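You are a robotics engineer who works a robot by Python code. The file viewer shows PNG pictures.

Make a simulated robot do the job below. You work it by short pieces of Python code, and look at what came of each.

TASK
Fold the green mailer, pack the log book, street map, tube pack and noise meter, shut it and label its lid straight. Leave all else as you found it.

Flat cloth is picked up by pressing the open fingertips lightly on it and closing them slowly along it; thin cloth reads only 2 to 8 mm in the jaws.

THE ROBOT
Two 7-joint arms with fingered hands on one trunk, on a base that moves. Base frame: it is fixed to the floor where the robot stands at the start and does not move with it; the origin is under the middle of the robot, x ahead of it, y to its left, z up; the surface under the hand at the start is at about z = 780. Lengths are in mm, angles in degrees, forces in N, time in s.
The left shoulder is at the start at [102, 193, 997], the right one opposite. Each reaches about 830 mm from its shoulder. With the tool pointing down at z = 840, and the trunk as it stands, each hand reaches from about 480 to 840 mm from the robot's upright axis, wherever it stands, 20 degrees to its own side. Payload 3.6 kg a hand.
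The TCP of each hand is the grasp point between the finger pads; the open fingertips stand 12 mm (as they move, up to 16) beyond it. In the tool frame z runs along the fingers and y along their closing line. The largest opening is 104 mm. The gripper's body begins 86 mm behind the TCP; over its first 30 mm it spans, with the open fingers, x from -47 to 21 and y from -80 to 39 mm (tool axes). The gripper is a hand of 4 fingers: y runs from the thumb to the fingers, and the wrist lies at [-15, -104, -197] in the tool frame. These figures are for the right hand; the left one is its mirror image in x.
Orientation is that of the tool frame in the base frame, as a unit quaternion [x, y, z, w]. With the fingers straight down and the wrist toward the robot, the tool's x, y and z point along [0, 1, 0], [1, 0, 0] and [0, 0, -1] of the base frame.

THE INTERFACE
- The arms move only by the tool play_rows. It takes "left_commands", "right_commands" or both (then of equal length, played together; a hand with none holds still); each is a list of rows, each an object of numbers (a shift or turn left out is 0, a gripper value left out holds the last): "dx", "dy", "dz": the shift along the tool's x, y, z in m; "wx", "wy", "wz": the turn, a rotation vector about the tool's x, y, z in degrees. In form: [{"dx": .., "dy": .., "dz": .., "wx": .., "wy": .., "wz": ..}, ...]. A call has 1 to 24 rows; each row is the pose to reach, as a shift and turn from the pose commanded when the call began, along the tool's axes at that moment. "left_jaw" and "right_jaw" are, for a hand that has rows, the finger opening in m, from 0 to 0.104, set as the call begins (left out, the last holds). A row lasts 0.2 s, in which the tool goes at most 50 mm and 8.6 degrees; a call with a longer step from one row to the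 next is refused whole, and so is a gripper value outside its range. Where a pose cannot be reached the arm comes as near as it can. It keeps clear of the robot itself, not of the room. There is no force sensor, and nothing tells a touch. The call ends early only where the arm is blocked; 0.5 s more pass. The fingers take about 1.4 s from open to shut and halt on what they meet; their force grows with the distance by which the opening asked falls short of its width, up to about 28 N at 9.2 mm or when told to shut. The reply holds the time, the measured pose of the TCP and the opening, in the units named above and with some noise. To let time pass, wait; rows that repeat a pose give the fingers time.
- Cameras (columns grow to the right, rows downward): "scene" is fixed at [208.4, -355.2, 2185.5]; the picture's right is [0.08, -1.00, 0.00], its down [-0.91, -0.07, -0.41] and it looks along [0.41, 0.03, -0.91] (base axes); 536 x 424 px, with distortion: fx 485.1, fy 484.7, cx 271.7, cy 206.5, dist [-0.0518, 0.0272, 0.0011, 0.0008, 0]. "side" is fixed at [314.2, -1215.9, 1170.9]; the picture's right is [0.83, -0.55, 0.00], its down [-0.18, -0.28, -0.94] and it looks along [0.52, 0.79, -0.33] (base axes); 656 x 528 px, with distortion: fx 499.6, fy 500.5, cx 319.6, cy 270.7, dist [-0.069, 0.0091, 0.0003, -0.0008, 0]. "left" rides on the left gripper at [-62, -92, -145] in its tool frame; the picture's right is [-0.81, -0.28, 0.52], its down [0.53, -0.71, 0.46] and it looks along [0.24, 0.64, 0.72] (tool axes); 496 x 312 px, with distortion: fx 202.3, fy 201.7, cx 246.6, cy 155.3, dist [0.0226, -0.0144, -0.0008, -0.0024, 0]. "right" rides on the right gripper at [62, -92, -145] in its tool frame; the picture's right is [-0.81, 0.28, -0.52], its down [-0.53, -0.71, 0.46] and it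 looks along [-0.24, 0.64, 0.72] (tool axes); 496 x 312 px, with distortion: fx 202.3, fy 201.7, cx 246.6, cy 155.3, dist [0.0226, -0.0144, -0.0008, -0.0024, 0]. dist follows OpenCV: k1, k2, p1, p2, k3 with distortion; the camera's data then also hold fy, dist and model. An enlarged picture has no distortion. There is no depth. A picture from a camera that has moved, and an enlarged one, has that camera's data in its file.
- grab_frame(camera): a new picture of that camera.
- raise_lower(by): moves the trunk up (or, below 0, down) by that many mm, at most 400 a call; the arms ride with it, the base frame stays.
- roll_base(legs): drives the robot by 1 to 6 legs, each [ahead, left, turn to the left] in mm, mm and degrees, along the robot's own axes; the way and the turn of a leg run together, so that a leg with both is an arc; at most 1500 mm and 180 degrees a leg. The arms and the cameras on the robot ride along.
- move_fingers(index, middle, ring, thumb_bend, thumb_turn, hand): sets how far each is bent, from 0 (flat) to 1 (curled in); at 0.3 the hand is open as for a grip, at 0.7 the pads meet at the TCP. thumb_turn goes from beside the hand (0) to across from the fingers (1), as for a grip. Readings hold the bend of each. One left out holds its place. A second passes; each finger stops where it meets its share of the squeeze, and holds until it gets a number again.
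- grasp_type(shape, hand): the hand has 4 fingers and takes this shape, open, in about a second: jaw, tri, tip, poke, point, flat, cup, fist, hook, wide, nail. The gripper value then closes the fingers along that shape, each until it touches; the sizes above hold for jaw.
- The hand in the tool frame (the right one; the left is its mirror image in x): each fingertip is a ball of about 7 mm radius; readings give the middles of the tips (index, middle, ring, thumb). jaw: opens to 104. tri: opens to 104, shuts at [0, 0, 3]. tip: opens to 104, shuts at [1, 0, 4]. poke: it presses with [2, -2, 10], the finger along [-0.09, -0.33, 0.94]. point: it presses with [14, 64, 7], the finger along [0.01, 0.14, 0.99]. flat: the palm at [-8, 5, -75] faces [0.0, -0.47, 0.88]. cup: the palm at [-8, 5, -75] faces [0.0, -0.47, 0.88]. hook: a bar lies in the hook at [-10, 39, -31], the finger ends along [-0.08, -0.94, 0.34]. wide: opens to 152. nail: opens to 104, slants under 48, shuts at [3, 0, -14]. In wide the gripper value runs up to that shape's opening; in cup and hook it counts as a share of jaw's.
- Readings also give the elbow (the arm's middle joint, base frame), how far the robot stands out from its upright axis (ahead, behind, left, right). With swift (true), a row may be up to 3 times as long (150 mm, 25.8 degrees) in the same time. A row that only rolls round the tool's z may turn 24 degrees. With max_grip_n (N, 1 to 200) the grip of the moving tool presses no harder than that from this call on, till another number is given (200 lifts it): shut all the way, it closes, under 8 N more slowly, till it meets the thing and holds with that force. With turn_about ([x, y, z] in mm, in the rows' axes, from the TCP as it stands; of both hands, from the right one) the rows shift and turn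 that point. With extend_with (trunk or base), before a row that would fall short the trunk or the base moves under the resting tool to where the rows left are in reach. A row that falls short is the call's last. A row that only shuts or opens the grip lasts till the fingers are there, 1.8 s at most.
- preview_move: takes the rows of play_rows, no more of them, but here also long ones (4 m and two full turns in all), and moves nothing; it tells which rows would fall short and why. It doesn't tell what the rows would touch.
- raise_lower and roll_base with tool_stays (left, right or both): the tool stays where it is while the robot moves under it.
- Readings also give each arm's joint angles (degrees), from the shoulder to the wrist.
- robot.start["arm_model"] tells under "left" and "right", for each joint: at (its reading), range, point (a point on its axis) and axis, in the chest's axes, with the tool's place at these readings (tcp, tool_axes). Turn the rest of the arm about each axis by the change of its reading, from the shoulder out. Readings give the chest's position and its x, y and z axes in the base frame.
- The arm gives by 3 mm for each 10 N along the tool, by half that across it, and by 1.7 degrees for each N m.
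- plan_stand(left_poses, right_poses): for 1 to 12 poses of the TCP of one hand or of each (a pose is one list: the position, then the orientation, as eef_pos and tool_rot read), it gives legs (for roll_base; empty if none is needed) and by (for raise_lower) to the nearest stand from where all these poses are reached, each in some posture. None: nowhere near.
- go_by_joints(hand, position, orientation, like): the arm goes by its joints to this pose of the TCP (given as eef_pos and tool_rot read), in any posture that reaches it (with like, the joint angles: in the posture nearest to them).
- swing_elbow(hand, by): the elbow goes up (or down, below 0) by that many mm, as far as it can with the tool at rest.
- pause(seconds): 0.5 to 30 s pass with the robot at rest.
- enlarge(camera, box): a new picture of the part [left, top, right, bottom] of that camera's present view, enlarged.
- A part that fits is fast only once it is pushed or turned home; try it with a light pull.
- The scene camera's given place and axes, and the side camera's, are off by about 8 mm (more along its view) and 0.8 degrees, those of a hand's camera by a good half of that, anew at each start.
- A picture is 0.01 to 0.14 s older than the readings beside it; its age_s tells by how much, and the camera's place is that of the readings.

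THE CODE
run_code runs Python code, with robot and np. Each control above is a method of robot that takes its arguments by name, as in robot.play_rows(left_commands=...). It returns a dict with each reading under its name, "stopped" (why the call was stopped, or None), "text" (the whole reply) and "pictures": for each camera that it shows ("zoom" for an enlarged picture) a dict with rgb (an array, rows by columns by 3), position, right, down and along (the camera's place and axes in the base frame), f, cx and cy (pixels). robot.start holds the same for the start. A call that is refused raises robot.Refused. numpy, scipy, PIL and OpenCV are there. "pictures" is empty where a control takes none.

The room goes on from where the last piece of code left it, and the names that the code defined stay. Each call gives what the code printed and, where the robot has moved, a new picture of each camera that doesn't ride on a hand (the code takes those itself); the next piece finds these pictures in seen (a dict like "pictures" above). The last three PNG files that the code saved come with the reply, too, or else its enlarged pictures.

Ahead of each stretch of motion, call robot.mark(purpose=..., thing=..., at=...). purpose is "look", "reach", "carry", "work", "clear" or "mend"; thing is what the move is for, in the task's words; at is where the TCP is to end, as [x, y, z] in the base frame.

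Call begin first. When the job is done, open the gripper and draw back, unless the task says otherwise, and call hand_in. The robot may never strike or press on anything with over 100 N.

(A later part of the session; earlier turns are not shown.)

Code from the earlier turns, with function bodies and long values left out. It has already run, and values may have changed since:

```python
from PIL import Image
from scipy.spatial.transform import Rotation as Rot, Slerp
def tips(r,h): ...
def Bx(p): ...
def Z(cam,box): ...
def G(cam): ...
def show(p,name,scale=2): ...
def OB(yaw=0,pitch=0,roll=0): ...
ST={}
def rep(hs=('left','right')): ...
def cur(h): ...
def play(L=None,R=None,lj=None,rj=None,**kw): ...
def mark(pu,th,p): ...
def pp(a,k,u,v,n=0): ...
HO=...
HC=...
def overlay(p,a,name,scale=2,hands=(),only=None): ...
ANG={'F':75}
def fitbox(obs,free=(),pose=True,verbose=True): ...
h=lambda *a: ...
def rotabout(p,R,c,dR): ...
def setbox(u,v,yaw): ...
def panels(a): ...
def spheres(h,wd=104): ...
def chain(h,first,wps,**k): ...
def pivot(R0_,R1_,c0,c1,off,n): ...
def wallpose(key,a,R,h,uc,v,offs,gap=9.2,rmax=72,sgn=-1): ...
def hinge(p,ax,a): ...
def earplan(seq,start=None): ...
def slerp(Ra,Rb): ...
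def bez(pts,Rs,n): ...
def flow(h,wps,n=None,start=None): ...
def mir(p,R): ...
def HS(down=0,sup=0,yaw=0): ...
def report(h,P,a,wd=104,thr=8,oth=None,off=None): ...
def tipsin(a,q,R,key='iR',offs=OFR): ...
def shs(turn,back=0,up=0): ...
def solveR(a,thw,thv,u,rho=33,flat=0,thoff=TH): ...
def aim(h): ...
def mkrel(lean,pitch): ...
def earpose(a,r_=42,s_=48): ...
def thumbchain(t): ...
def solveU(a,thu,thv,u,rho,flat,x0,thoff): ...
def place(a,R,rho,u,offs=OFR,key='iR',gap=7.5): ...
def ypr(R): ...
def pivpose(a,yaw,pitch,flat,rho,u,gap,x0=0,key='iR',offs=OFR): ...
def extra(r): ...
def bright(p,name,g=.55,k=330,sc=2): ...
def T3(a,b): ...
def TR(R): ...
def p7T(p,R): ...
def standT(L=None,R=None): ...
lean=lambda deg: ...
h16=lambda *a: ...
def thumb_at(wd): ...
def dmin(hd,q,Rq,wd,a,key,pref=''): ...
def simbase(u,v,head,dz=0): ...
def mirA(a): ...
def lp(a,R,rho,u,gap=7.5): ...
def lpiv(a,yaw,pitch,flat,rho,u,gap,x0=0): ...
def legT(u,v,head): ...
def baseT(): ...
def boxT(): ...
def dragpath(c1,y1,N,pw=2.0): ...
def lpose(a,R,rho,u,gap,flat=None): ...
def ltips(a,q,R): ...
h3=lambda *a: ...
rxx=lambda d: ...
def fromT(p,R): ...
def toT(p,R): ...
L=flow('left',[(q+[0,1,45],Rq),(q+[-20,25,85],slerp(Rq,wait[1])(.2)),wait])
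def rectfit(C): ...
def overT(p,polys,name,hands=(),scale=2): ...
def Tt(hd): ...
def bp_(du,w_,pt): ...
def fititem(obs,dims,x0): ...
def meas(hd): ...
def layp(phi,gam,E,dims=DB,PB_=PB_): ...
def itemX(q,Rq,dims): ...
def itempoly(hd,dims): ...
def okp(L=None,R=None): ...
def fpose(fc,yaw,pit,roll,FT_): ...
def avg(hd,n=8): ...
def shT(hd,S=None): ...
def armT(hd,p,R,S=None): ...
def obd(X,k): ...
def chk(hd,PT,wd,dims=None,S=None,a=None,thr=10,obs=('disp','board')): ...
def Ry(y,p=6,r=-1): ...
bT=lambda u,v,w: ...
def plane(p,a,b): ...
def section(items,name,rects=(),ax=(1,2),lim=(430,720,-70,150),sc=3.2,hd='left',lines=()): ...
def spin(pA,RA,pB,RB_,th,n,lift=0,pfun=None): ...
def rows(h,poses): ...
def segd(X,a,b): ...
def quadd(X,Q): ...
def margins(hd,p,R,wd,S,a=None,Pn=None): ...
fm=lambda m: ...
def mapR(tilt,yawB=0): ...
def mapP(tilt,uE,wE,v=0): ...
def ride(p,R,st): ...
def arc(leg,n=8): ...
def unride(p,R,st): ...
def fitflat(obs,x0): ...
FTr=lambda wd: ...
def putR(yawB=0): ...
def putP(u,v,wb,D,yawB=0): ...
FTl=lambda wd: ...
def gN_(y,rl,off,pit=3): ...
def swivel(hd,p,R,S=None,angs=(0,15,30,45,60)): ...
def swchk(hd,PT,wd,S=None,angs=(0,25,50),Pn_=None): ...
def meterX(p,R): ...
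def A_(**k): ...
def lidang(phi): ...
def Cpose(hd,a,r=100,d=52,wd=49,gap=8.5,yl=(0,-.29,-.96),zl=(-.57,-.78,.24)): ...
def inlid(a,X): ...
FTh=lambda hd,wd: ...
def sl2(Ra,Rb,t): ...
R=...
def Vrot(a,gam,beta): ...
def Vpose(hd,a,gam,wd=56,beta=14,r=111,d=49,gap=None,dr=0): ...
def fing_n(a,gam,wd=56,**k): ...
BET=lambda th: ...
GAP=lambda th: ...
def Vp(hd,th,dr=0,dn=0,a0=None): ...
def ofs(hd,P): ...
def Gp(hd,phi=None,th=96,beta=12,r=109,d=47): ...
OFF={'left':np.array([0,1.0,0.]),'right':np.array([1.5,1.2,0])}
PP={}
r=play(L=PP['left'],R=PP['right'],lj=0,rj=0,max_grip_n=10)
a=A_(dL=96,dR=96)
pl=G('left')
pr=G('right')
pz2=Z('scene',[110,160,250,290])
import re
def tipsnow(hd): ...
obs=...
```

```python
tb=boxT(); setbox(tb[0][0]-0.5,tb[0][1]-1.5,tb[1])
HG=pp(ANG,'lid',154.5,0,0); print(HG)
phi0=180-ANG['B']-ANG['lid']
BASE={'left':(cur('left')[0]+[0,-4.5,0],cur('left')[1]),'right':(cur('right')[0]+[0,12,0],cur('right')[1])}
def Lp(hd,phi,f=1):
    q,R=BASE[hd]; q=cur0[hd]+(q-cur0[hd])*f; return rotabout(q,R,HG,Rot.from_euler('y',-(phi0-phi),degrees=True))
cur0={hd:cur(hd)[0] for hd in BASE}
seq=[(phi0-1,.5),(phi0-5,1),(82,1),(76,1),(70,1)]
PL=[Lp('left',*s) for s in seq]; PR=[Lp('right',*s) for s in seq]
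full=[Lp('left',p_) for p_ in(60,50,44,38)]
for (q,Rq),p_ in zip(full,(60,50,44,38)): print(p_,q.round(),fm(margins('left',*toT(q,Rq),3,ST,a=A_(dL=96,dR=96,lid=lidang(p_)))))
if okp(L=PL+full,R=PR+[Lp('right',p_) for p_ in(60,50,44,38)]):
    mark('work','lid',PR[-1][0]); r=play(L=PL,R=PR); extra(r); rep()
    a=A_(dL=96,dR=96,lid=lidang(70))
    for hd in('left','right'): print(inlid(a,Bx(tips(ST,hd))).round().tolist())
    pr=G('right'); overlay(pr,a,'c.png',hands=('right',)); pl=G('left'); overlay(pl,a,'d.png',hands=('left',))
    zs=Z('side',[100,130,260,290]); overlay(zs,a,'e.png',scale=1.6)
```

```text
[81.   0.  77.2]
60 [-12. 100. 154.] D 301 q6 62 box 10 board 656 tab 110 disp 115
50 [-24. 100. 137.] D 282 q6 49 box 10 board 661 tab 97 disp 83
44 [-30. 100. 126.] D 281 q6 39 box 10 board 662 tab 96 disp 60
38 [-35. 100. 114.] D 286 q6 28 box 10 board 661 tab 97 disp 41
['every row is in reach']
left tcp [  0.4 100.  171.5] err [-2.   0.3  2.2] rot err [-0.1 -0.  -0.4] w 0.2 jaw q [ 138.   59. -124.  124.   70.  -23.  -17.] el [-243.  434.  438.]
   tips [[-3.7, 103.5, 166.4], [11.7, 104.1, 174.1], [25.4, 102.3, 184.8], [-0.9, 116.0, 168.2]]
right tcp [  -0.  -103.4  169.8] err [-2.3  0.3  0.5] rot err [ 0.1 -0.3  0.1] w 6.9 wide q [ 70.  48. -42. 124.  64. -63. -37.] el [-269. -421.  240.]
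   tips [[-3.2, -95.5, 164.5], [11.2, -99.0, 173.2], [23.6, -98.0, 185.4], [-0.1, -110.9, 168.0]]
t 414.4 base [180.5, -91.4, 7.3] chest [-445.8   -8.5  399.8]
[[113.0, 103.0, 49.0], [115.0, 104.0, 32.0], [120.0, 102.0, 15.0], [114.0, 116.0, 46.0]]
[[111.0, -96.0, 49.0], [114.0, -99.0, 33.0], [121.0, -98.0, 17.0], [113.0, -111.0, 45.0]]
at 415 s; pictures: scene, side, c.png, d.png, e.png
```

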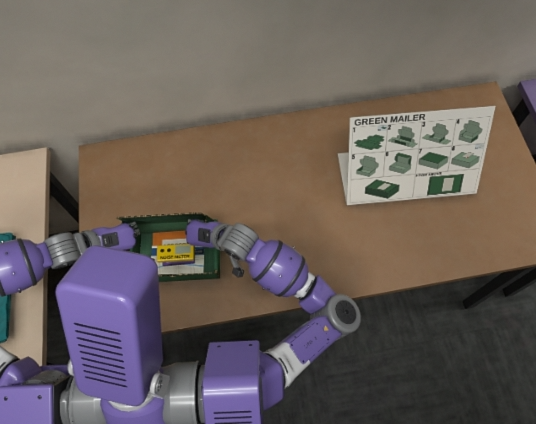

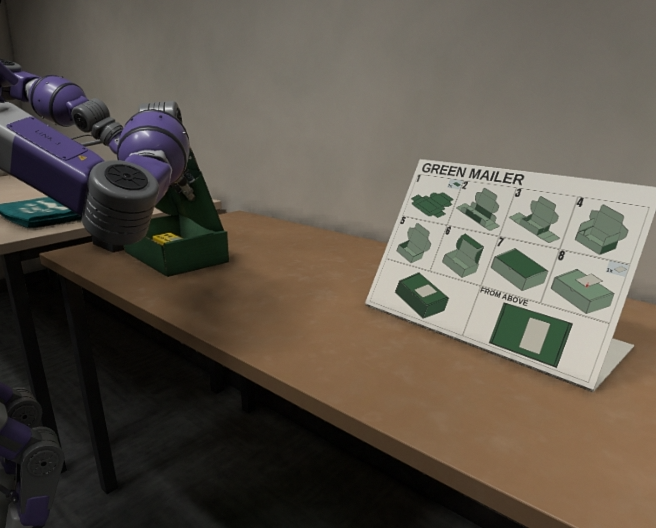

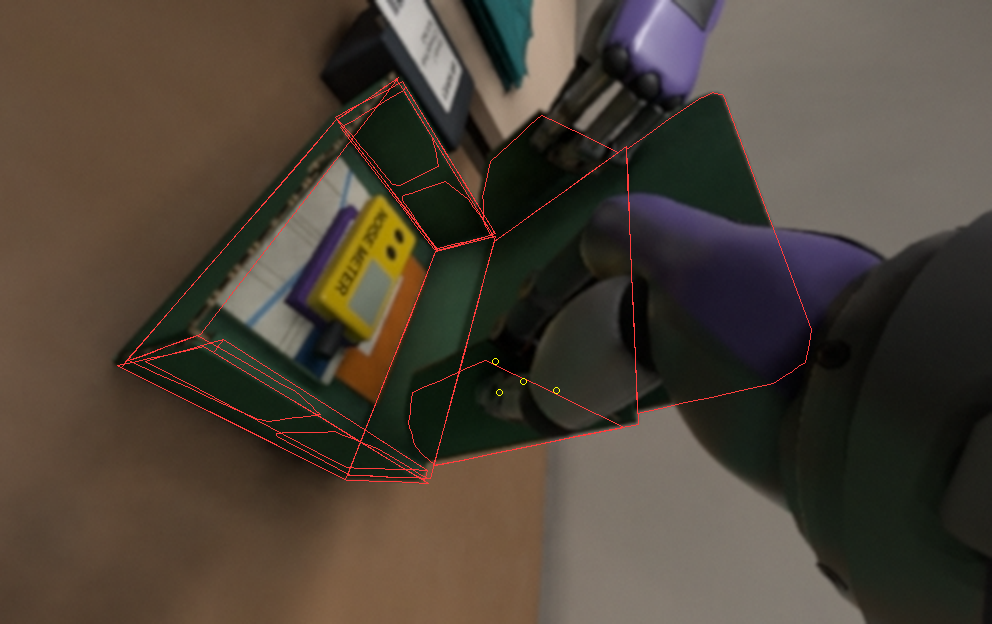

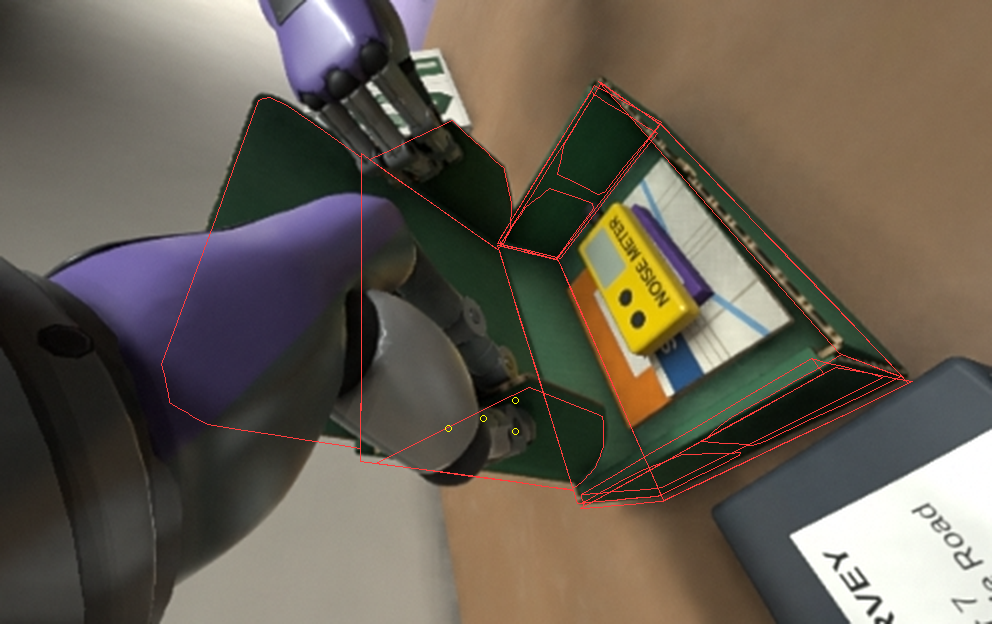

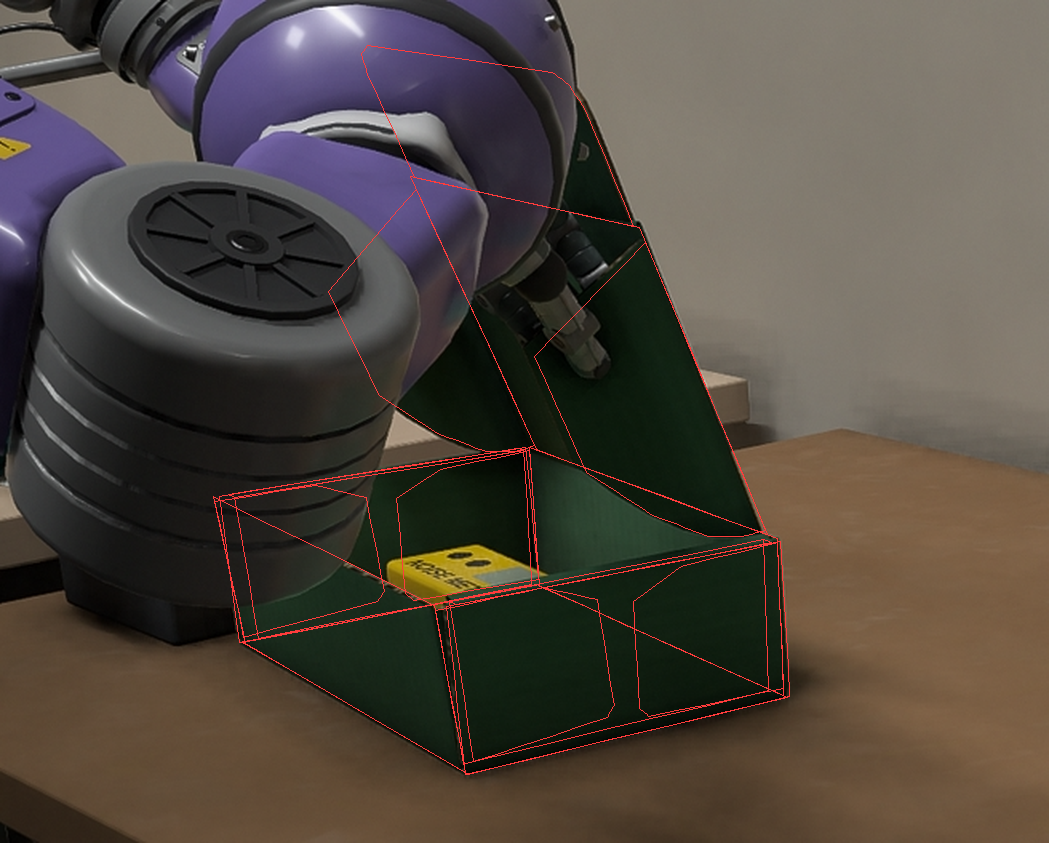

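```python
rep()
a70=A_(dL=97,dR=103,lid=lidang(70))
z1=Z('scene',[110,160,250,290]); z2=Z('side',[100,130,260,290])
overlay(z1,a70,'o1.png',scale=1.6,hands=('left','right')); overlay(z2,a70,'o2.png',scale=1.6,hands=('left','right'))
show(G('side'),'o3.png') if False else None
```

```text
left tcp [  0.4 100.  171.5] err [-2.   0.3  2.2] rot err [-0.1 -0.  -0.4] w 0.2 jaw q [ 138.   59. -124.  124.   70.  -23.  -17.] el [-243.  434.  438.]
   tips [[-3.7, 103.5, 166.4], [11.7, 104.1, 174.1], [25.4, 102.3, 184.8], [-0.9, 116.0, 168.2]]
right tcp [  -0.  -103.4  169.8] err [-2.3  0.3  0.5] rot err [ 0.1 -0.3  0.1] w 6.9 wide q [ 70.  48. -42. 124.  64. -63. -37.] el [-269. -421.  240.]
   tips [[-3.2, -95.5, 164.5], [11.2, -99.0, 173.2], [23.6, -98.0, 185.4], [-0.1, -110.9, 168.0]]
t 414.4 base [180.5, -91.4, 7.3] chest [-445.8   -8.5  399.8]
at 415 s; pictures: o1.png, o2.png
```

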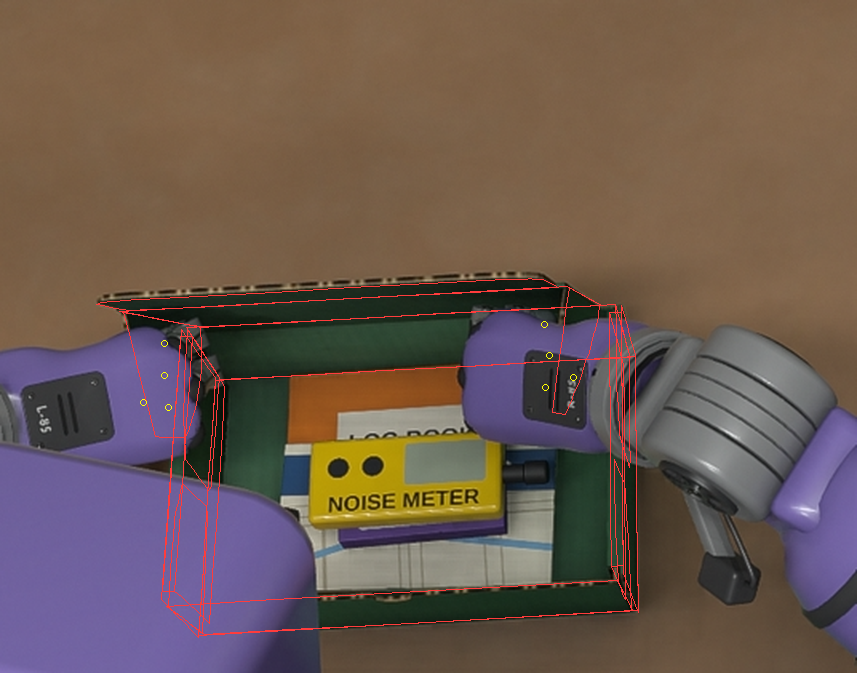

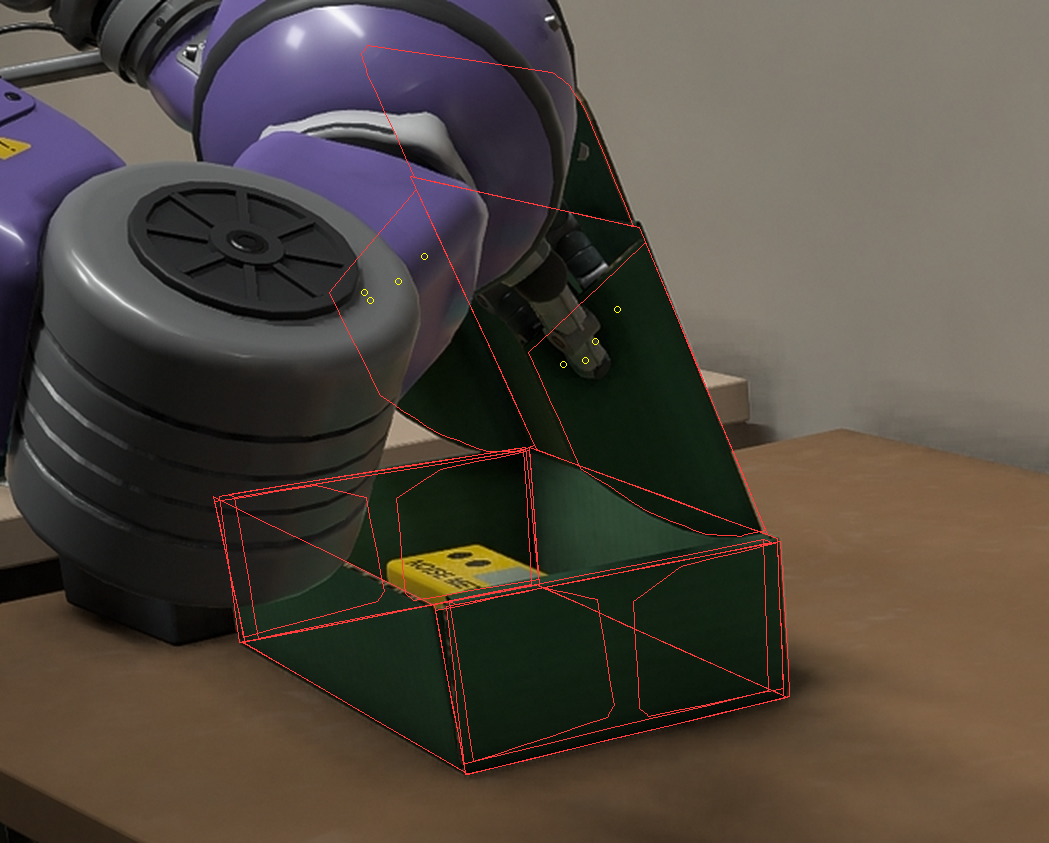

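```python
print(panels(a70)['dL'][1].round(1).tolist()); print(panels(a70)['tuck'][1].round(1).tolist()); print(panels(a70)['F'][1].round(1).tolist())
PH=[64,58,52]
L=[Lp('left',f) for f in PH]; R=[Lp('right',f) for f in PH]
print(L[0][0],cur('left')[0],R[0][0],cur('right')[0])
if okp(L,R):
    mark('work','lid of the green mailer',L[-1][0])
    r=play(L=L,R=R); rep()
    a=A_(dL=97,dR=103,lid=lidang(52))
    z1=Z('scene',[110,160,250,290]); z2=Z('side',[100,130,260,290])
    overlay(z1,a,'o1.png',scale=1.6,hands=('left','right')); overlay(z2,a,'o2.png',scale=1.6,hands=('left','right'))
    pl=G('left'); pr=G('right')
    Image.fromarray(np.vstack([pl['rgb'],pr['rgb']])).resize((992,1248),Image.LANCZOS).save('o3.png')
```

```text
Traceback (most recent call last):
  File "code276", line 1, in <module>
    print(panels(a70)['dL'][1].round(1).tolist()); print(panels(a70)['tuck'][1].round(1).tolist()); print(panels(a70)['F'][1].round(1).tolist())
          ^^^^^^^^^^^^^^^^^^^^^^^^^^
AttributeError: 'list' object has no attribute 'round'. Did you mean: 'count'?
at 415 s; pictures: none, as the robot has not moved
```

```python
for k in('dL','tuck','F'): print(k,np.round(panels(a70)[k][1],1).tolist())
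PH=[64,58,52]
L=[Lp('left',f) for f in PH]; R=[Lp('right',f) for f in PH]
print(L[0][0],cur('left')[0],R[0][0],cur('right')[0])
def pics(a,hands=('left','right'),hc=True):
    global z1,z2,pl,pr
    z1=Z('scene',[110,160,250,290]); z2=Z('side',[100,130,260,290])
    overlay(z1,a,'o1.png',scale=1.6,hands=hands); overlay(z2,a,'o2.png',scale=1.6,hands=hands)
    if hc:
        pl=G('left'); pr=G('right')
        Image.fromarray(np.vstack([pl['rgb'],pr['rgb']])).resize((992,1248),Image.LANCZOS).save('o3.png')
if okp(L,R) and np.linalg.norm(L[0][0]-cur('left')[0])<20:
    mark('work','lid of the green mailer',L[-1][0])
    r=play(L=L,R=R); rep()
    pics(A_(dL=97,dR=103,lid=lidang(52)))
```

```text
dL [[157, 115], [160, 127], [168, 141], [190, 161], [222, 180], [279, 180], [302, 115]]
tuck [[309, -110], [362, -110], [373, -105], [378, -93], [378, 93], [373, 105], [362, 110], [309, 110]]
F [[-155.0, -123.3], [-79.0, -123.3], [-79.0, 123.3], [-155.0, 123.3]]
[ -6.8  99.8 160.6] [  2.4  99.8 169.3] [  -6.9 -103.7  160.6] [   2.3 -103.7  169.3]
['every row is in reach']
left tcp [-25.7  98.1 142.8] err [-3.5 -1.6  2.3] rot err [-0. -0. -0.] w 0.2 jaw q [ 108.   67. -107.  136.   11.  -30.   10.] el [-278.  459.  359.]
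   tips [[-28.1, 101.6, 136.6], [-15.8, 102.2, 148.7], [-6.0, 100.5, 163.2], [-26.0, 114.1, 139.2]]
right tcp [ -24.1 -104.9  140.5] err [-1.7 -1.3  0. ] rot err [ 0.1 -0.2  0. ] w 3.4 wide q [ 51.  53. -41. 135.  36. -46. -35.] el [-334. -442.  213.]
   tips [[-26.3, -98.0, 135.1], [-14.1, -102.0, 147.6], [-6.4, -99.7, 162.6], [-23.6, -112.5, 138.7]]
t 415.9 base [180.5, -91.4, 7.3] chest [-445.9   -8.6  399.8]
at 416 s; pictures: scene, side, o1.png, o2.png, o3.png
```

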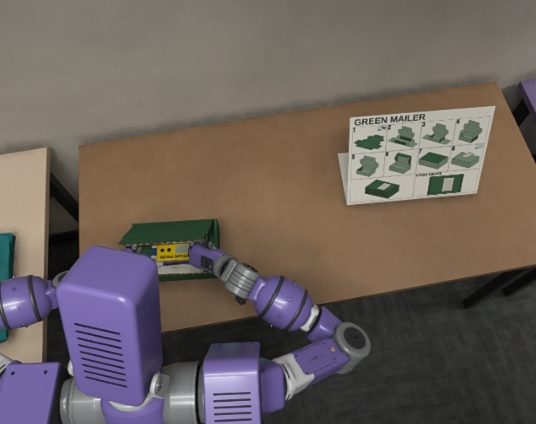

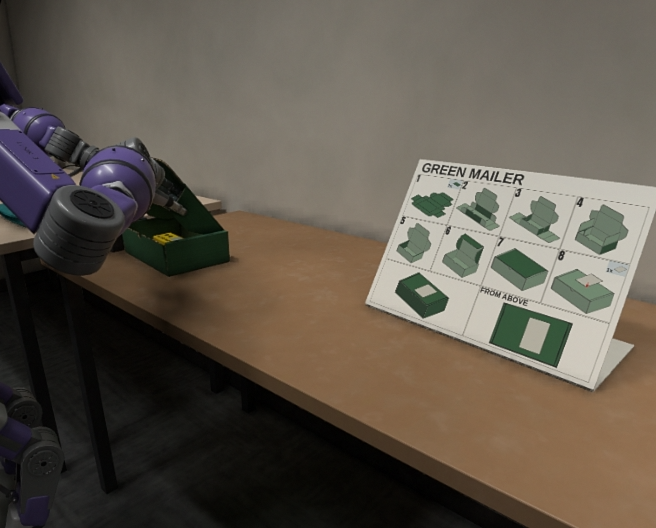

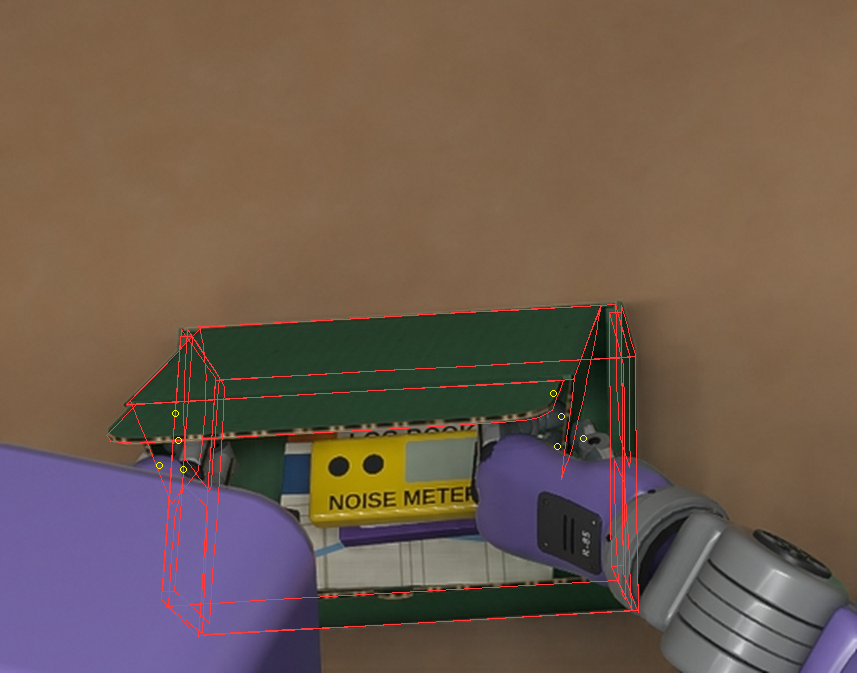

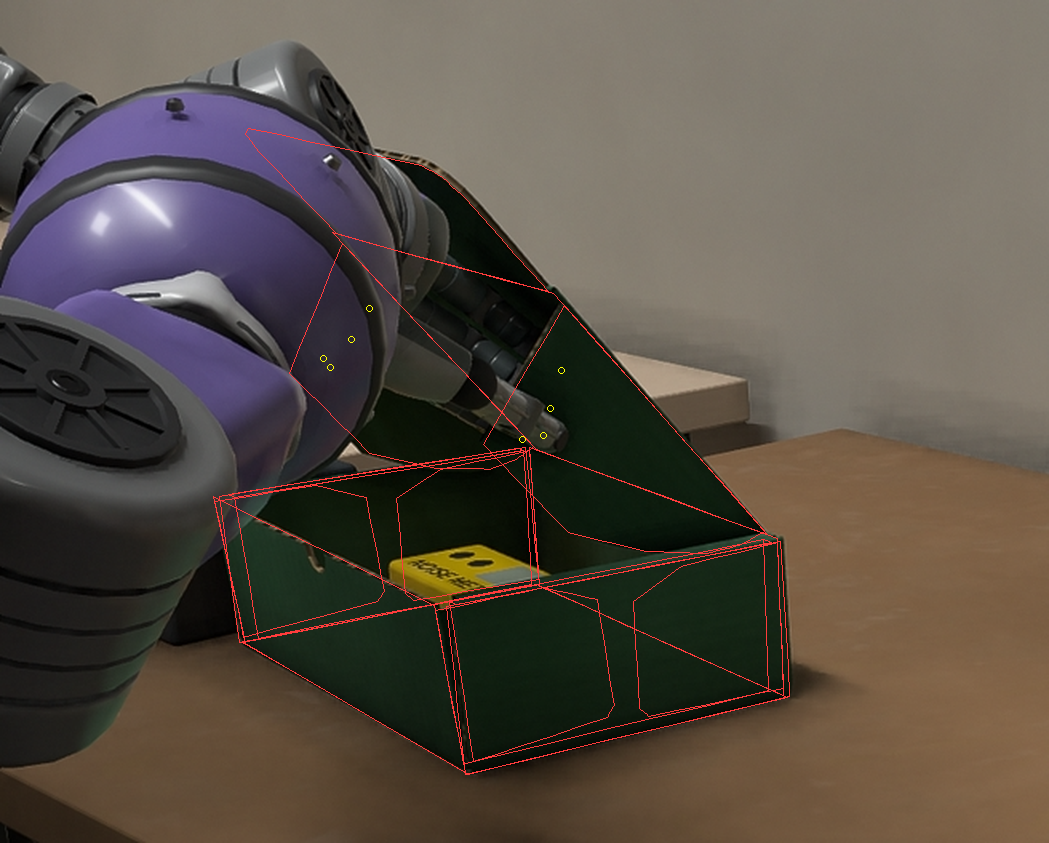

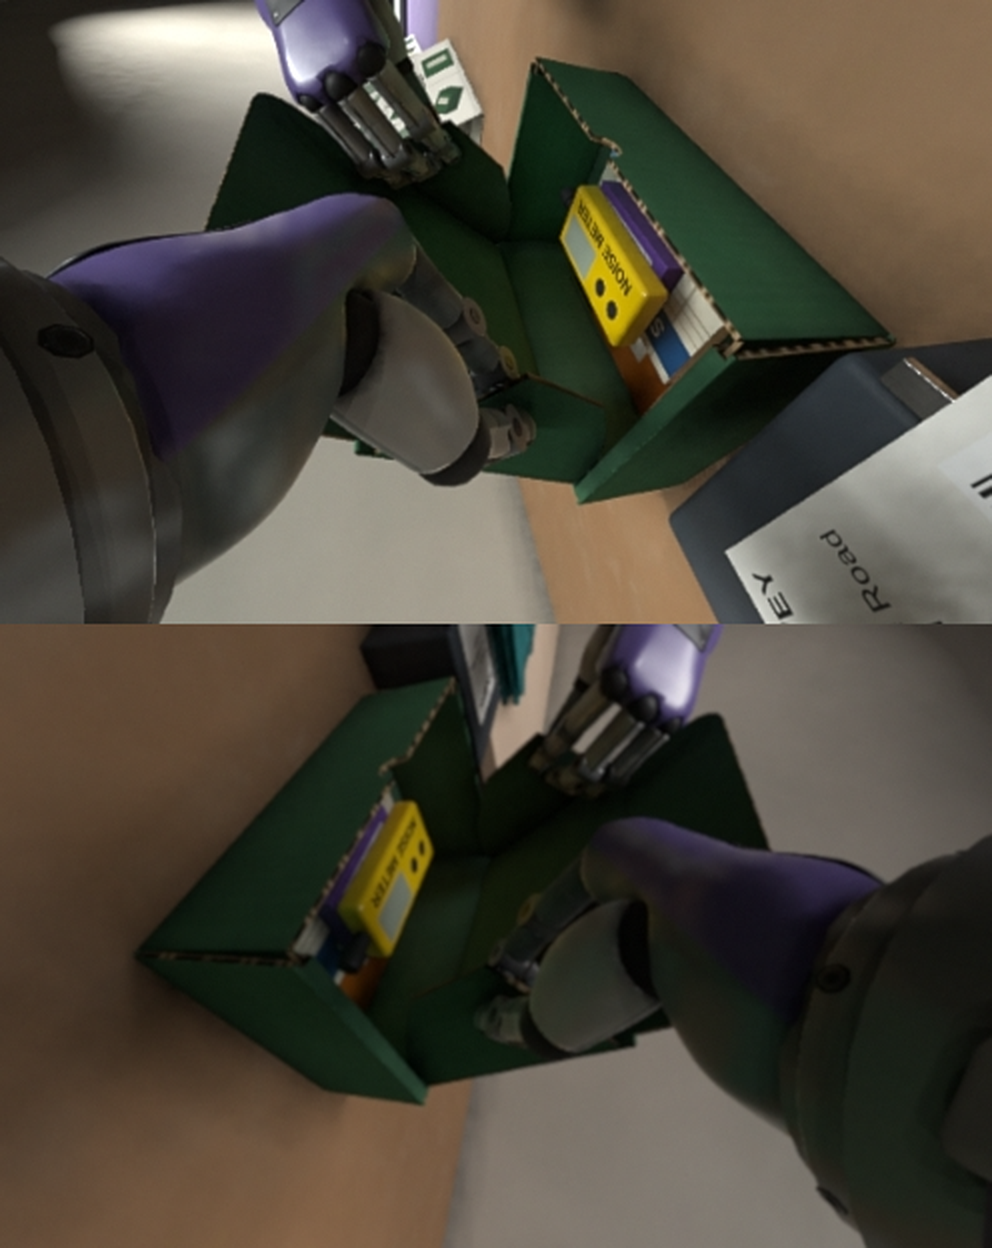

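```python
PH=[47,42,37]
L=[Lp('left',f) for f in PH]; R=[Lp('right',f) for f in PH]
a=A_(dL=97,dR=100,lid=lidang(37))
chk('left',[toT(*L[-1])],2,S=ST,a=a,thr=8); chk('right',[toT(*R[-1])],4,S=ST,a=a,thr=8)
sp,nm=spheres('left',2); pT,RT=toT(*L[-1]); XS=pT+RT.apply(sp[:,:3]); d=obd(XS,'disp')-sp[:,3]; print('disp',d.min(),nm[d.argmin()])
if okp(L,R) and d.min()>20:
    mark('work','lid of the green mailer',L[-1][0])
    r=play(L=L,R=R); rep()
    pics(a)
```

```text
0 [103. 330. 112.] D287 q6 27 el [-246.  671.  157.] lid/rg0:6 tuck/rg2:8 dL/th0:-8
0 [ 79. 129. 112.] D290 q6 28 el [-338. -124.  150.] lid/rg0:6 tuck/rg2:7 dR/th0:-3
disp 38.68685520703012 cam
['every row is in reach']
left tcp [-35.   98.6 112.8] err [ 0.2 -1.2  1.2] rot err [-0.2  0.  -0.2] w 0.2 jaw q [ 83.  68. -97. 135. -32. -34.  25.] el [-303.  462.  304.]
   tips [[-35.6, 102.0, 106.2], [-26.8, 102.7, 121.1], [-21.2, 101.0, 137.6], [-34.3, 114.6, 109.2]]
right tcp [ -35.7 -105.8  112.3] err [-0.5 -2.2  0.8] rot err [-0.1  0.1  0.2] w 3.3 wide q [ 32.  51. -37. 134.  10. -29. -36.] el [-395. -433.  182.]
   tips [[-36.5, -98.9, 106.5], [-27.8, -102.8, 121.7], [-24.2, -100.5, 138.1], [-34.8, -113.4, 110.7]]
t 417.0 base [180.6, -91.4, 7.3] chest [-445.6   -8.6  399.8]
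at 417 s; pictures: scene, side, o1.png, o2.png, o3.png
```

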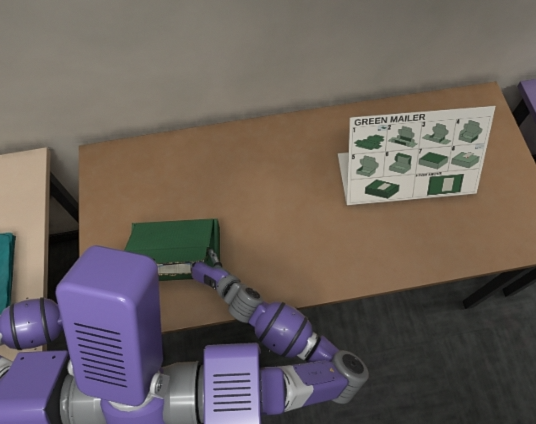

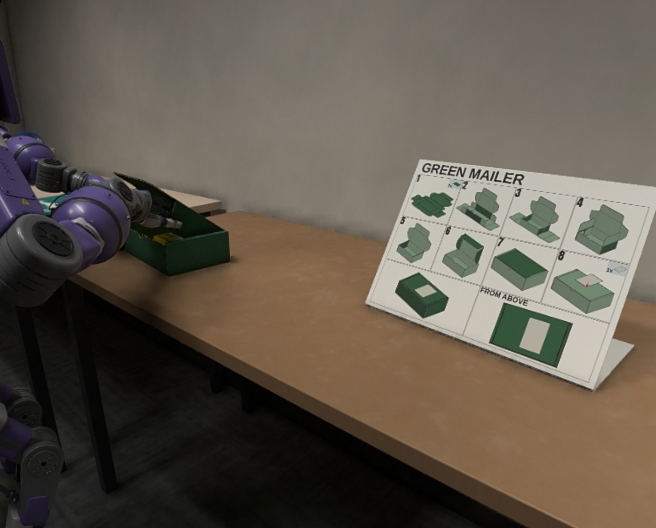

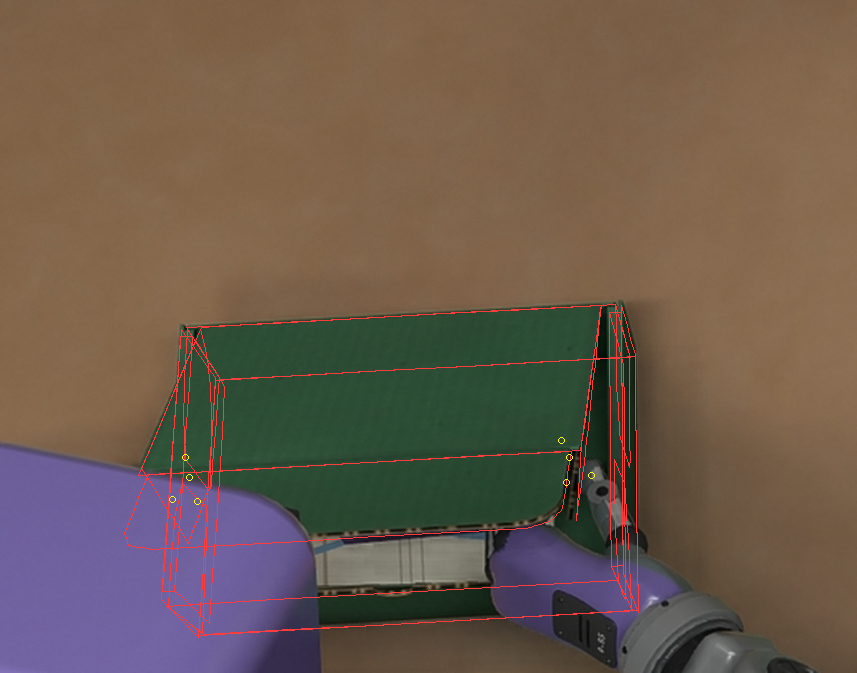

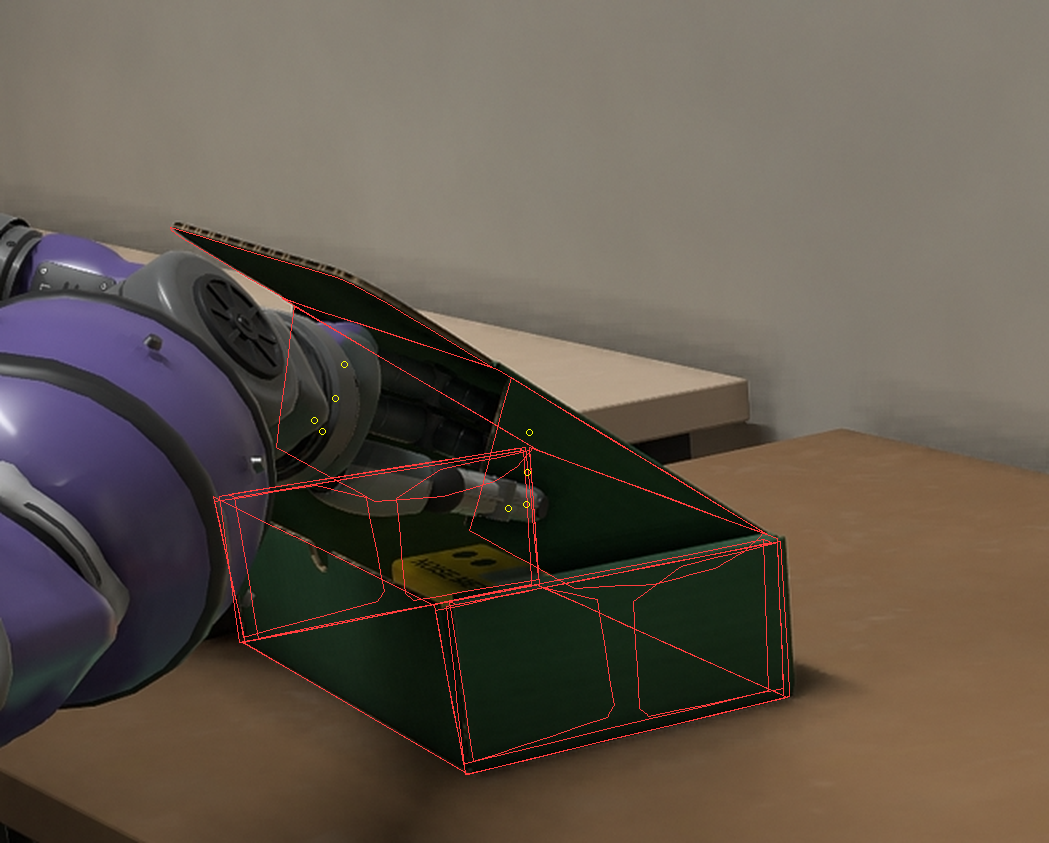

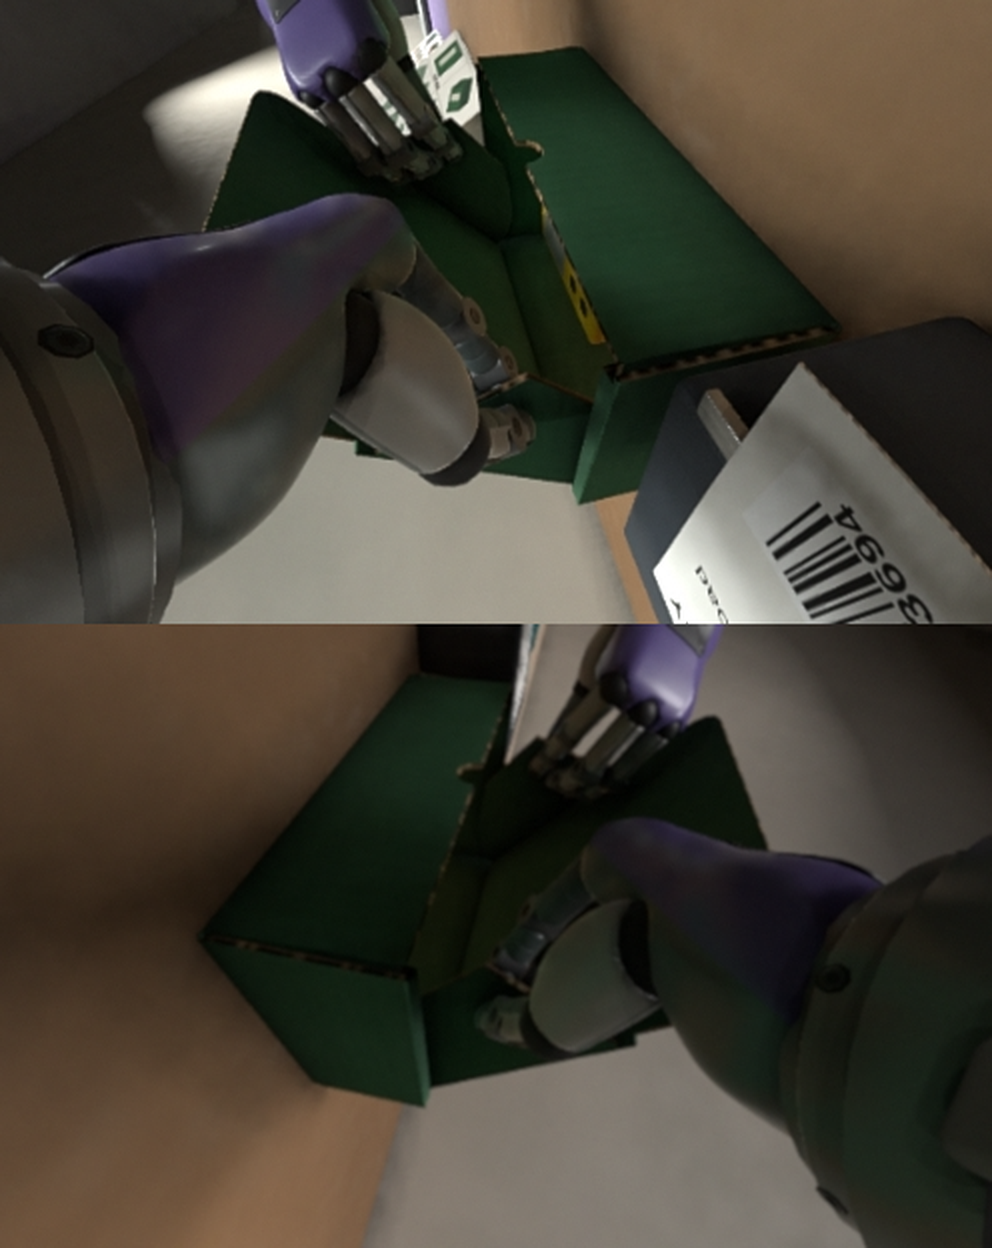

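```python
pLab2=pl; pLab2z=Z('left',[290,140,496,312]); Image.fromarray(pLab2z['rgb']).save('o1.png'); print(pLab2z['rgb'].shape)
ANG.update(dL=97,dR=89,lid=lidang(37),tuck=0)
WD=59
def AC(phi,tau,**k): return A_(lid=lidang(phi),tuck=tau,**k)
def Chand(phi,tau,d,pitch,TH=None,gap=8.5,v=0):
    TH=FTr(WD)[3] if TH is None else TH
    c=pp(AC(phi,tau),'tuck',309+d,v,-gap); R=OB(0,pitch); return c-R.apply(TH),R
p0,R0r=cur('right'); print(p0,R0r.as_matrix().round(2))
pC,RC=Chand(37,3,60,5); print(pC)
print('rot',np.degrees((RC*R0r.inv()).as_rotvec()))
ex=[(p0+[0,-5,0],R0r),(p0+[-6,-8,1],R0r),(p0+[-24,-10,5],R0r)]
wps=[(p0+[-70,-14,14],sl2(R0r,RC,.05)),(np.array([-175,-150,170.]),sl2(R0r,RC,.3)),(np.array([-130,-110,290.]),sl2(R0r,RC,.8)),(pC+[0,-5,45],RC),(pC+[0,0,8],RC)]
PR=ex+flow('right',wps,start=ex[-1])
print(len(PR))
chk('right',[toT(*x) for x in PR],[10,25,40]+[WD]*(len(PR)-3),S=ST,thr=14,obs=('disp',))
okp(R=PR)
```

```text
(312, 496, 3)
[ -35.2 -103.7  111.5] [[-0.4  0.1  0.9]
 [ 0.1  1.  -0. ]
 [-0.9  0.1 -0.4]]
[-50.6  -0.2 217. ]
rot [ 49.1  47.6 -71.6]
20
0 [ 78. 124. 112.] D290 q6 27 el [-341. -126.  152.] lid/rg0:6 tuck/rg2:7 dR/th0:-3
1 [ 72. 121. 113.] D285 q6 27 el [-348. -127.  154.] lid/rg0:7 tuck/rg1:9 dR/th0:7
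2 [ 54. 121. 117.] D269 q6 27 el [-364. -131.  159.] lid/rg0:14
3 [ 14. 123. 124.] D233 q6 28 el [-394. -137.  172.] 
4 [-15. 120. 134.] D202 q6 32 el [-415. -142.  185.] 
5 [-43. 110. 146.] D171 q6 36 el [-436. -148.  203.] 
6 [-62. 102. 160.] D144 q6 41 el [-448. -150.  213.] 
7 [-66. 100. 175.] D124 q6 52 el [-432. -146.  198.] 
8 [-63. 101. 195.] D107 q6 70 el [-384. -134.  167.] 
9 [-59. 104. 217.] D97 q6 92 el [-296. -117.  146.] 
10 [-52. 108. 240.] D101 q6 112 el [-197.  -99.  165.] 
11 [-44. 114. 262.] D119 q6 124 el [-130.  -89.  209.] 
12 [-34. 121. 279.] D144 q6 129 el [-97. -84. 248.] 
13 [-23. 129. 289.] D170 q6 131 el [-80. -77. 269.] 
14 [ -8. 141. 289.] D197 q6 132 el [-71. -61. 269.] 
15 [ 24. 172. 285.] D243 q6 131 el [-61. -24. 254.] 
16 [ 41. 189. 280.] D267 q6 129 el [-58.  -5. 247.] 
17 [ 58. 206. 276.] D292 q6 128 el [-55.  13. 243.] 
18 [ 75. 228. 262.] D321 q6 126 el [-56.  33. 235.] 
19 [ 76. 233. 225.] D320 q6 122 el [-78.  38. 200.] tuck/th0:0
['right hand would fall short: row 4, 5, 6, 7, 8, 9, 10, 11, 12, 13, 14, 15, 16, 17, 18, 19, 20 (row 4: joint 4 at its end (1 is at the shoulder); short by 9.0 mm and 1.0 degrees; another posture of the arm reaches the last pose; with extend_with the robot looks for a place from which the rows are in reach)']
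at 417 s; pictures: scene, side, o1.png
```

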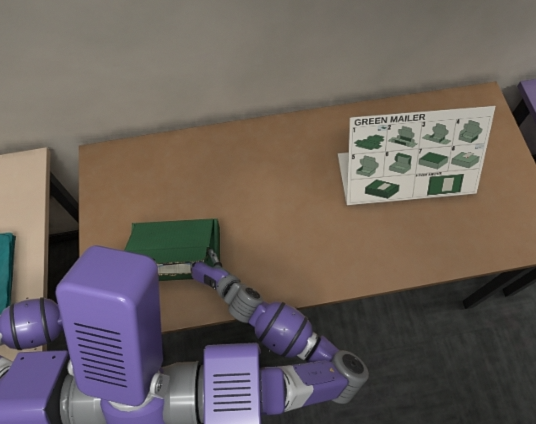

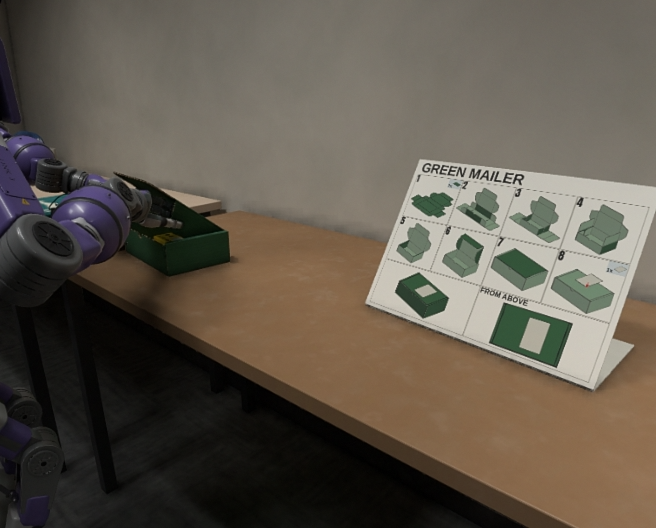

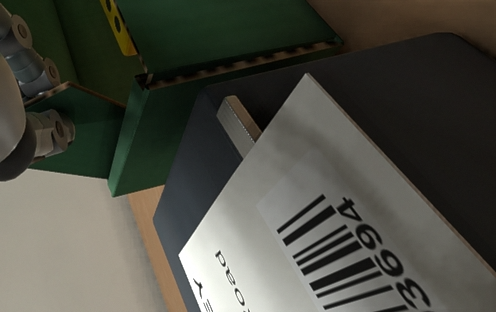

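```python
print([ (np.round(j['range']).tolist()) for j in robot.start['arm_model']['right']['joints']] if 'joints' in robot.start['arm_model']['right'] else robot.start['arm_model']['right'])
print(HO,HC)
Rz=lambda a:Rot.from_euler('z',a,degrees=True)
for pit in (15,25):
    pC,RC=Chand(37,3,60,pit)
    ex=[(p0+[0,-5,0],R0r),(p0+[-6,-8,1],Rz(2)*R0r),(p0+[-22,-10,3],Rz(6)*R0r),(p0+[-38,-18,6],Rz(11)*R0r)]
    Ra=ex[-1][1]
    wps=[(np.array([-85,-185,125.]),Rz(5)*sl2(Ra,RC,.08)),(np.array([-40,-220,215.]),sl2(Ra,RC,.45)),(np.array([-45,-120,290.]),sl2(Ra,RC,.85)),(pC+[0,-10,45],RC),(pC+[0,0,8],RC)]
    PR=ex+flow('right',wps,start=ex[-1])
    print(pit,len(PR))
    chk('right',[toT(*x) for x in PR],[10,25,40]+[WD]*(len(PR)-3),S=ST,thr=14,obs=('disp',))
    okp(R=PR)
```

```text
{'at': [106.93, 53.14, -29.64, 130.66, 70.21, -115.17, 55.55], 'range': [[-66.0, 170.0], [-23.0, 147.0], [-147.0, 147.0], [2.0, 144.0], [-164.0, 164.0], [-115.0, 115.0], [-172.0, 172.0]], 'point': [[20.0, -124.6, 0.0], [20.0, -192.6, 0.0], [73.7, -267.5, 16.4], [202.7, -433.6, 82.1], [192.1, -376.9, 159.7], [137.5, -230.7, 278.0], [190.6, -230.7, 263.8]], 'axis': [[0.0, -1.0, 0.0], [0.2912, 0.0, -0.9567], [0.5739, -0.8001, 0.1747], [-0.8093, -0.5214, 0.2706], [-0.2787, 0.7463, 0.6044], [0.2125, -0.5658, 0.7967], [0.9662, -0.0001, -0.2578]], 'slides': [False, False, False, False, False, False, False], 'tcp': [341.3, -215.7, 187.1], 'tool_axes': [[0.0002, 1.0, 0.0001], [0.7874, -0.0002, 0.6165], [0.6165, 0.0, -0.7874]]}
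{'th': [(0, -59.5, 2.5, 7.3), (0, -52.5, -19.5, 9), (0, -43, -51, 11), (0, -31, -87, 15)], 'ix': [(6.6, 58.5, 3.5, 7.3), (6.6, 55, -14, 8), (7, 47, -39, 9), (9, 20, -78, 10)], 'md': [(-11, 59.3, 3.7, 7.3), (-11, 60, -15, 8), (-11, 56, -43, 9), (-10, 27, -85, 10)], 'rg': [(-28, 59.3, 0.7, 7.3), (-28, 59, -17, 8), (-28, 54, -43, 9), (-28, 29, -81, 10)]} {'th': [(0, -8, 3, 7.3), (0, -17, -18, 9), (0, -26, -49, 11), (0, -31, -87, 15)], 'ix': [(6, 7, 4, 7.3), (6, 19, -8, 8), (7, 27, -33, 9), (9, 20, -78, 10)], 'md': [(-11, 7, 4, 7.3), (-11, 21, -8, 8), (-11, 33, -33, 9), (-10, 27, -85, 10)], 'rg': [(-27, 8, 0, 7.3), (-27, 21, -11, 8), (-28, 33, -34, 9), (-28, 29, -81, 10)]}
15 21
0 [ 78. 124. 112.] D290 q6 27 el [-341. -126.  152.] lid/rg0:6 tuck/rg2:7 dR/th0:-3
1 [ 72. 121. 113.] D288 q6 26 el [-349. -129.  155.] lid/rg0:7 tuck/rg1:10 dR/th0:7
2 [ 56. 121. 115.] D282 q6 26 el [-365. -133.  161.] 
3 [ 39. 115. 118.] D280 q6 29 el [-383. -137.  169.] 
4 [ 24.  72. 121.] D286 q6 33 el [-416. -137.  181.] 
5 [ 19.  50. 127.] D288 q6 36 el [-428. -135.  184.] 
6 [ 23.  39. 139.] D279 q6 35 el [-429. -134.  183.] 
7 [ 32.  30. 154.] D270 q6 35 el [-420. -135.  180.] 
8 [ 43.  22. 172.] D261 q6 37 el [-404. -138.  177.] 
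9 [ 53.  17. 191.] D253 q6 42 el [-384. -143.  175.] 
10 [ 59.  14. 208.] D243 q6 47 el [-362. -148.  175.] 
11 [ 60.  15. 224.] D233 q6 55 el [-340. -152.  178.] 
12 [ 60.  24. 241.] D222 q6 64 el [-306. -157.  184.] 
13 [ 62.  41. 258.] D214 q6 75 el [-261. -158.  194.] 
14 [ 63.  62. 274.] D213 q6 87 el [-209. -151.  210.] 
15 [ 65.  86. 285.] D218 q6 99 el [-160. -132.  226.] 
16 [ 67. 111. 290.] D230 q6 108 el [-121. -104.  236.] 
17 [ 69. 146. 288.] D245 q6 116 el [-90. -60. 234.] 
18 [ 71. 192. 280.] D269 q6 122 el [-71.   1. 222.] 
19 [ 73. 223. 268.] D290 q6 124 el [-71.  40. 210.] 
20 [ 74. 233. 231.] D293 q6 118 el [-98.  49. 175.] tuck/th0:1
['right hand would fall short: row 12, 13, 14, 15, 16, 17, 18, 19, 20, 21 (row 12: joint 4 at its end (1 is at the shoulder); short by 12.0 mm and 5.0 degrees; another posture of the arm reaches the last pose; with extend_with the robot looks for a place from which the rows are in reach)']
25 21
0 [ 78. 124. 112.] D290 q6 27 el [-341. -126.  152.] lid/rg0:6 tuck/rg2:7 dR/th0:-3
1 [ 72. 121. 113.] D288 q6 26 el [-349. -129.  155.] lid/rg0:7 tuck/rg1:10 dR/th0:7
2 [ 56. 121. 115.] D282 q6 26 el [-365. -133.  161.] 
3 [ 39. 115. 118.] D280 q6 29 el [-383. -137.  169.] 
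4 [ 24.  71. 121.] D288 q6 33 el [-417. -137.  181.] 
5 [ 19.  49. 128.] D290 q6 36 el [-430. -134.  184.] 
6 [ 25.  38. 141.] D282 q6 33 el [-431. -133.  184.] 
7 [ 35.  28. 158.] D274 q6 32 el [-423. -134.  181.] 
8 [ 46.  20. 178.] D264 q6 34 el [-409. -137.  178.] 
9 [ 56.  15. 198.] D254 q6 37 el [-391. -141.  175.] 
10 [ 60.  14. 215.] D241 q6 42 el [-373. -145.  175.] 
11 [ 60.  19. 232.] D226 q6 49 el [-351. -150.  176.] 
12 [ 61.  34. 251.] D211 q6 60 el [-313. -154.  179.] 
13 [ 63.  55. 269.] D200 q6 73 el [-260. -152.  187.] 
14 [ 65.  80. 283.] D198 q6 87 el [-202. -137.  198.] 
15 [ 66. 107. 290.] D204 q6 100 el [-152. -107.  206.] 
16 [ 68. 142. 289.] D217 q6 109 el [-115.  -61.  202.] 
17 [ 68. 166. 286.] D228 q6 113 el [-102.  -27.  196.] 
18 [ 69. 190. 284.] D241 q6 116 el [-94.   8. 189.] 
19 [ 70. 223. 275.] D265 q6 119 el [-94.  55. 178.] 
20 [ 72. 234. 237.] D272 q6 112 el [-127.   59.  147.] tuck/th0:1
['right hand would fall short: row 12, 13, 14, 15, 16, 17, 18, 19, 20, 21 (row 12: joint 4 at its end (1 is at the shoulder); short by 18.0 mm and 7.0 degrees; another posture of the arm reaches the last pose; with extend_with the robot looks for a place from which the rows are in reach)']
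at 417 s; pictures: scene, side
```

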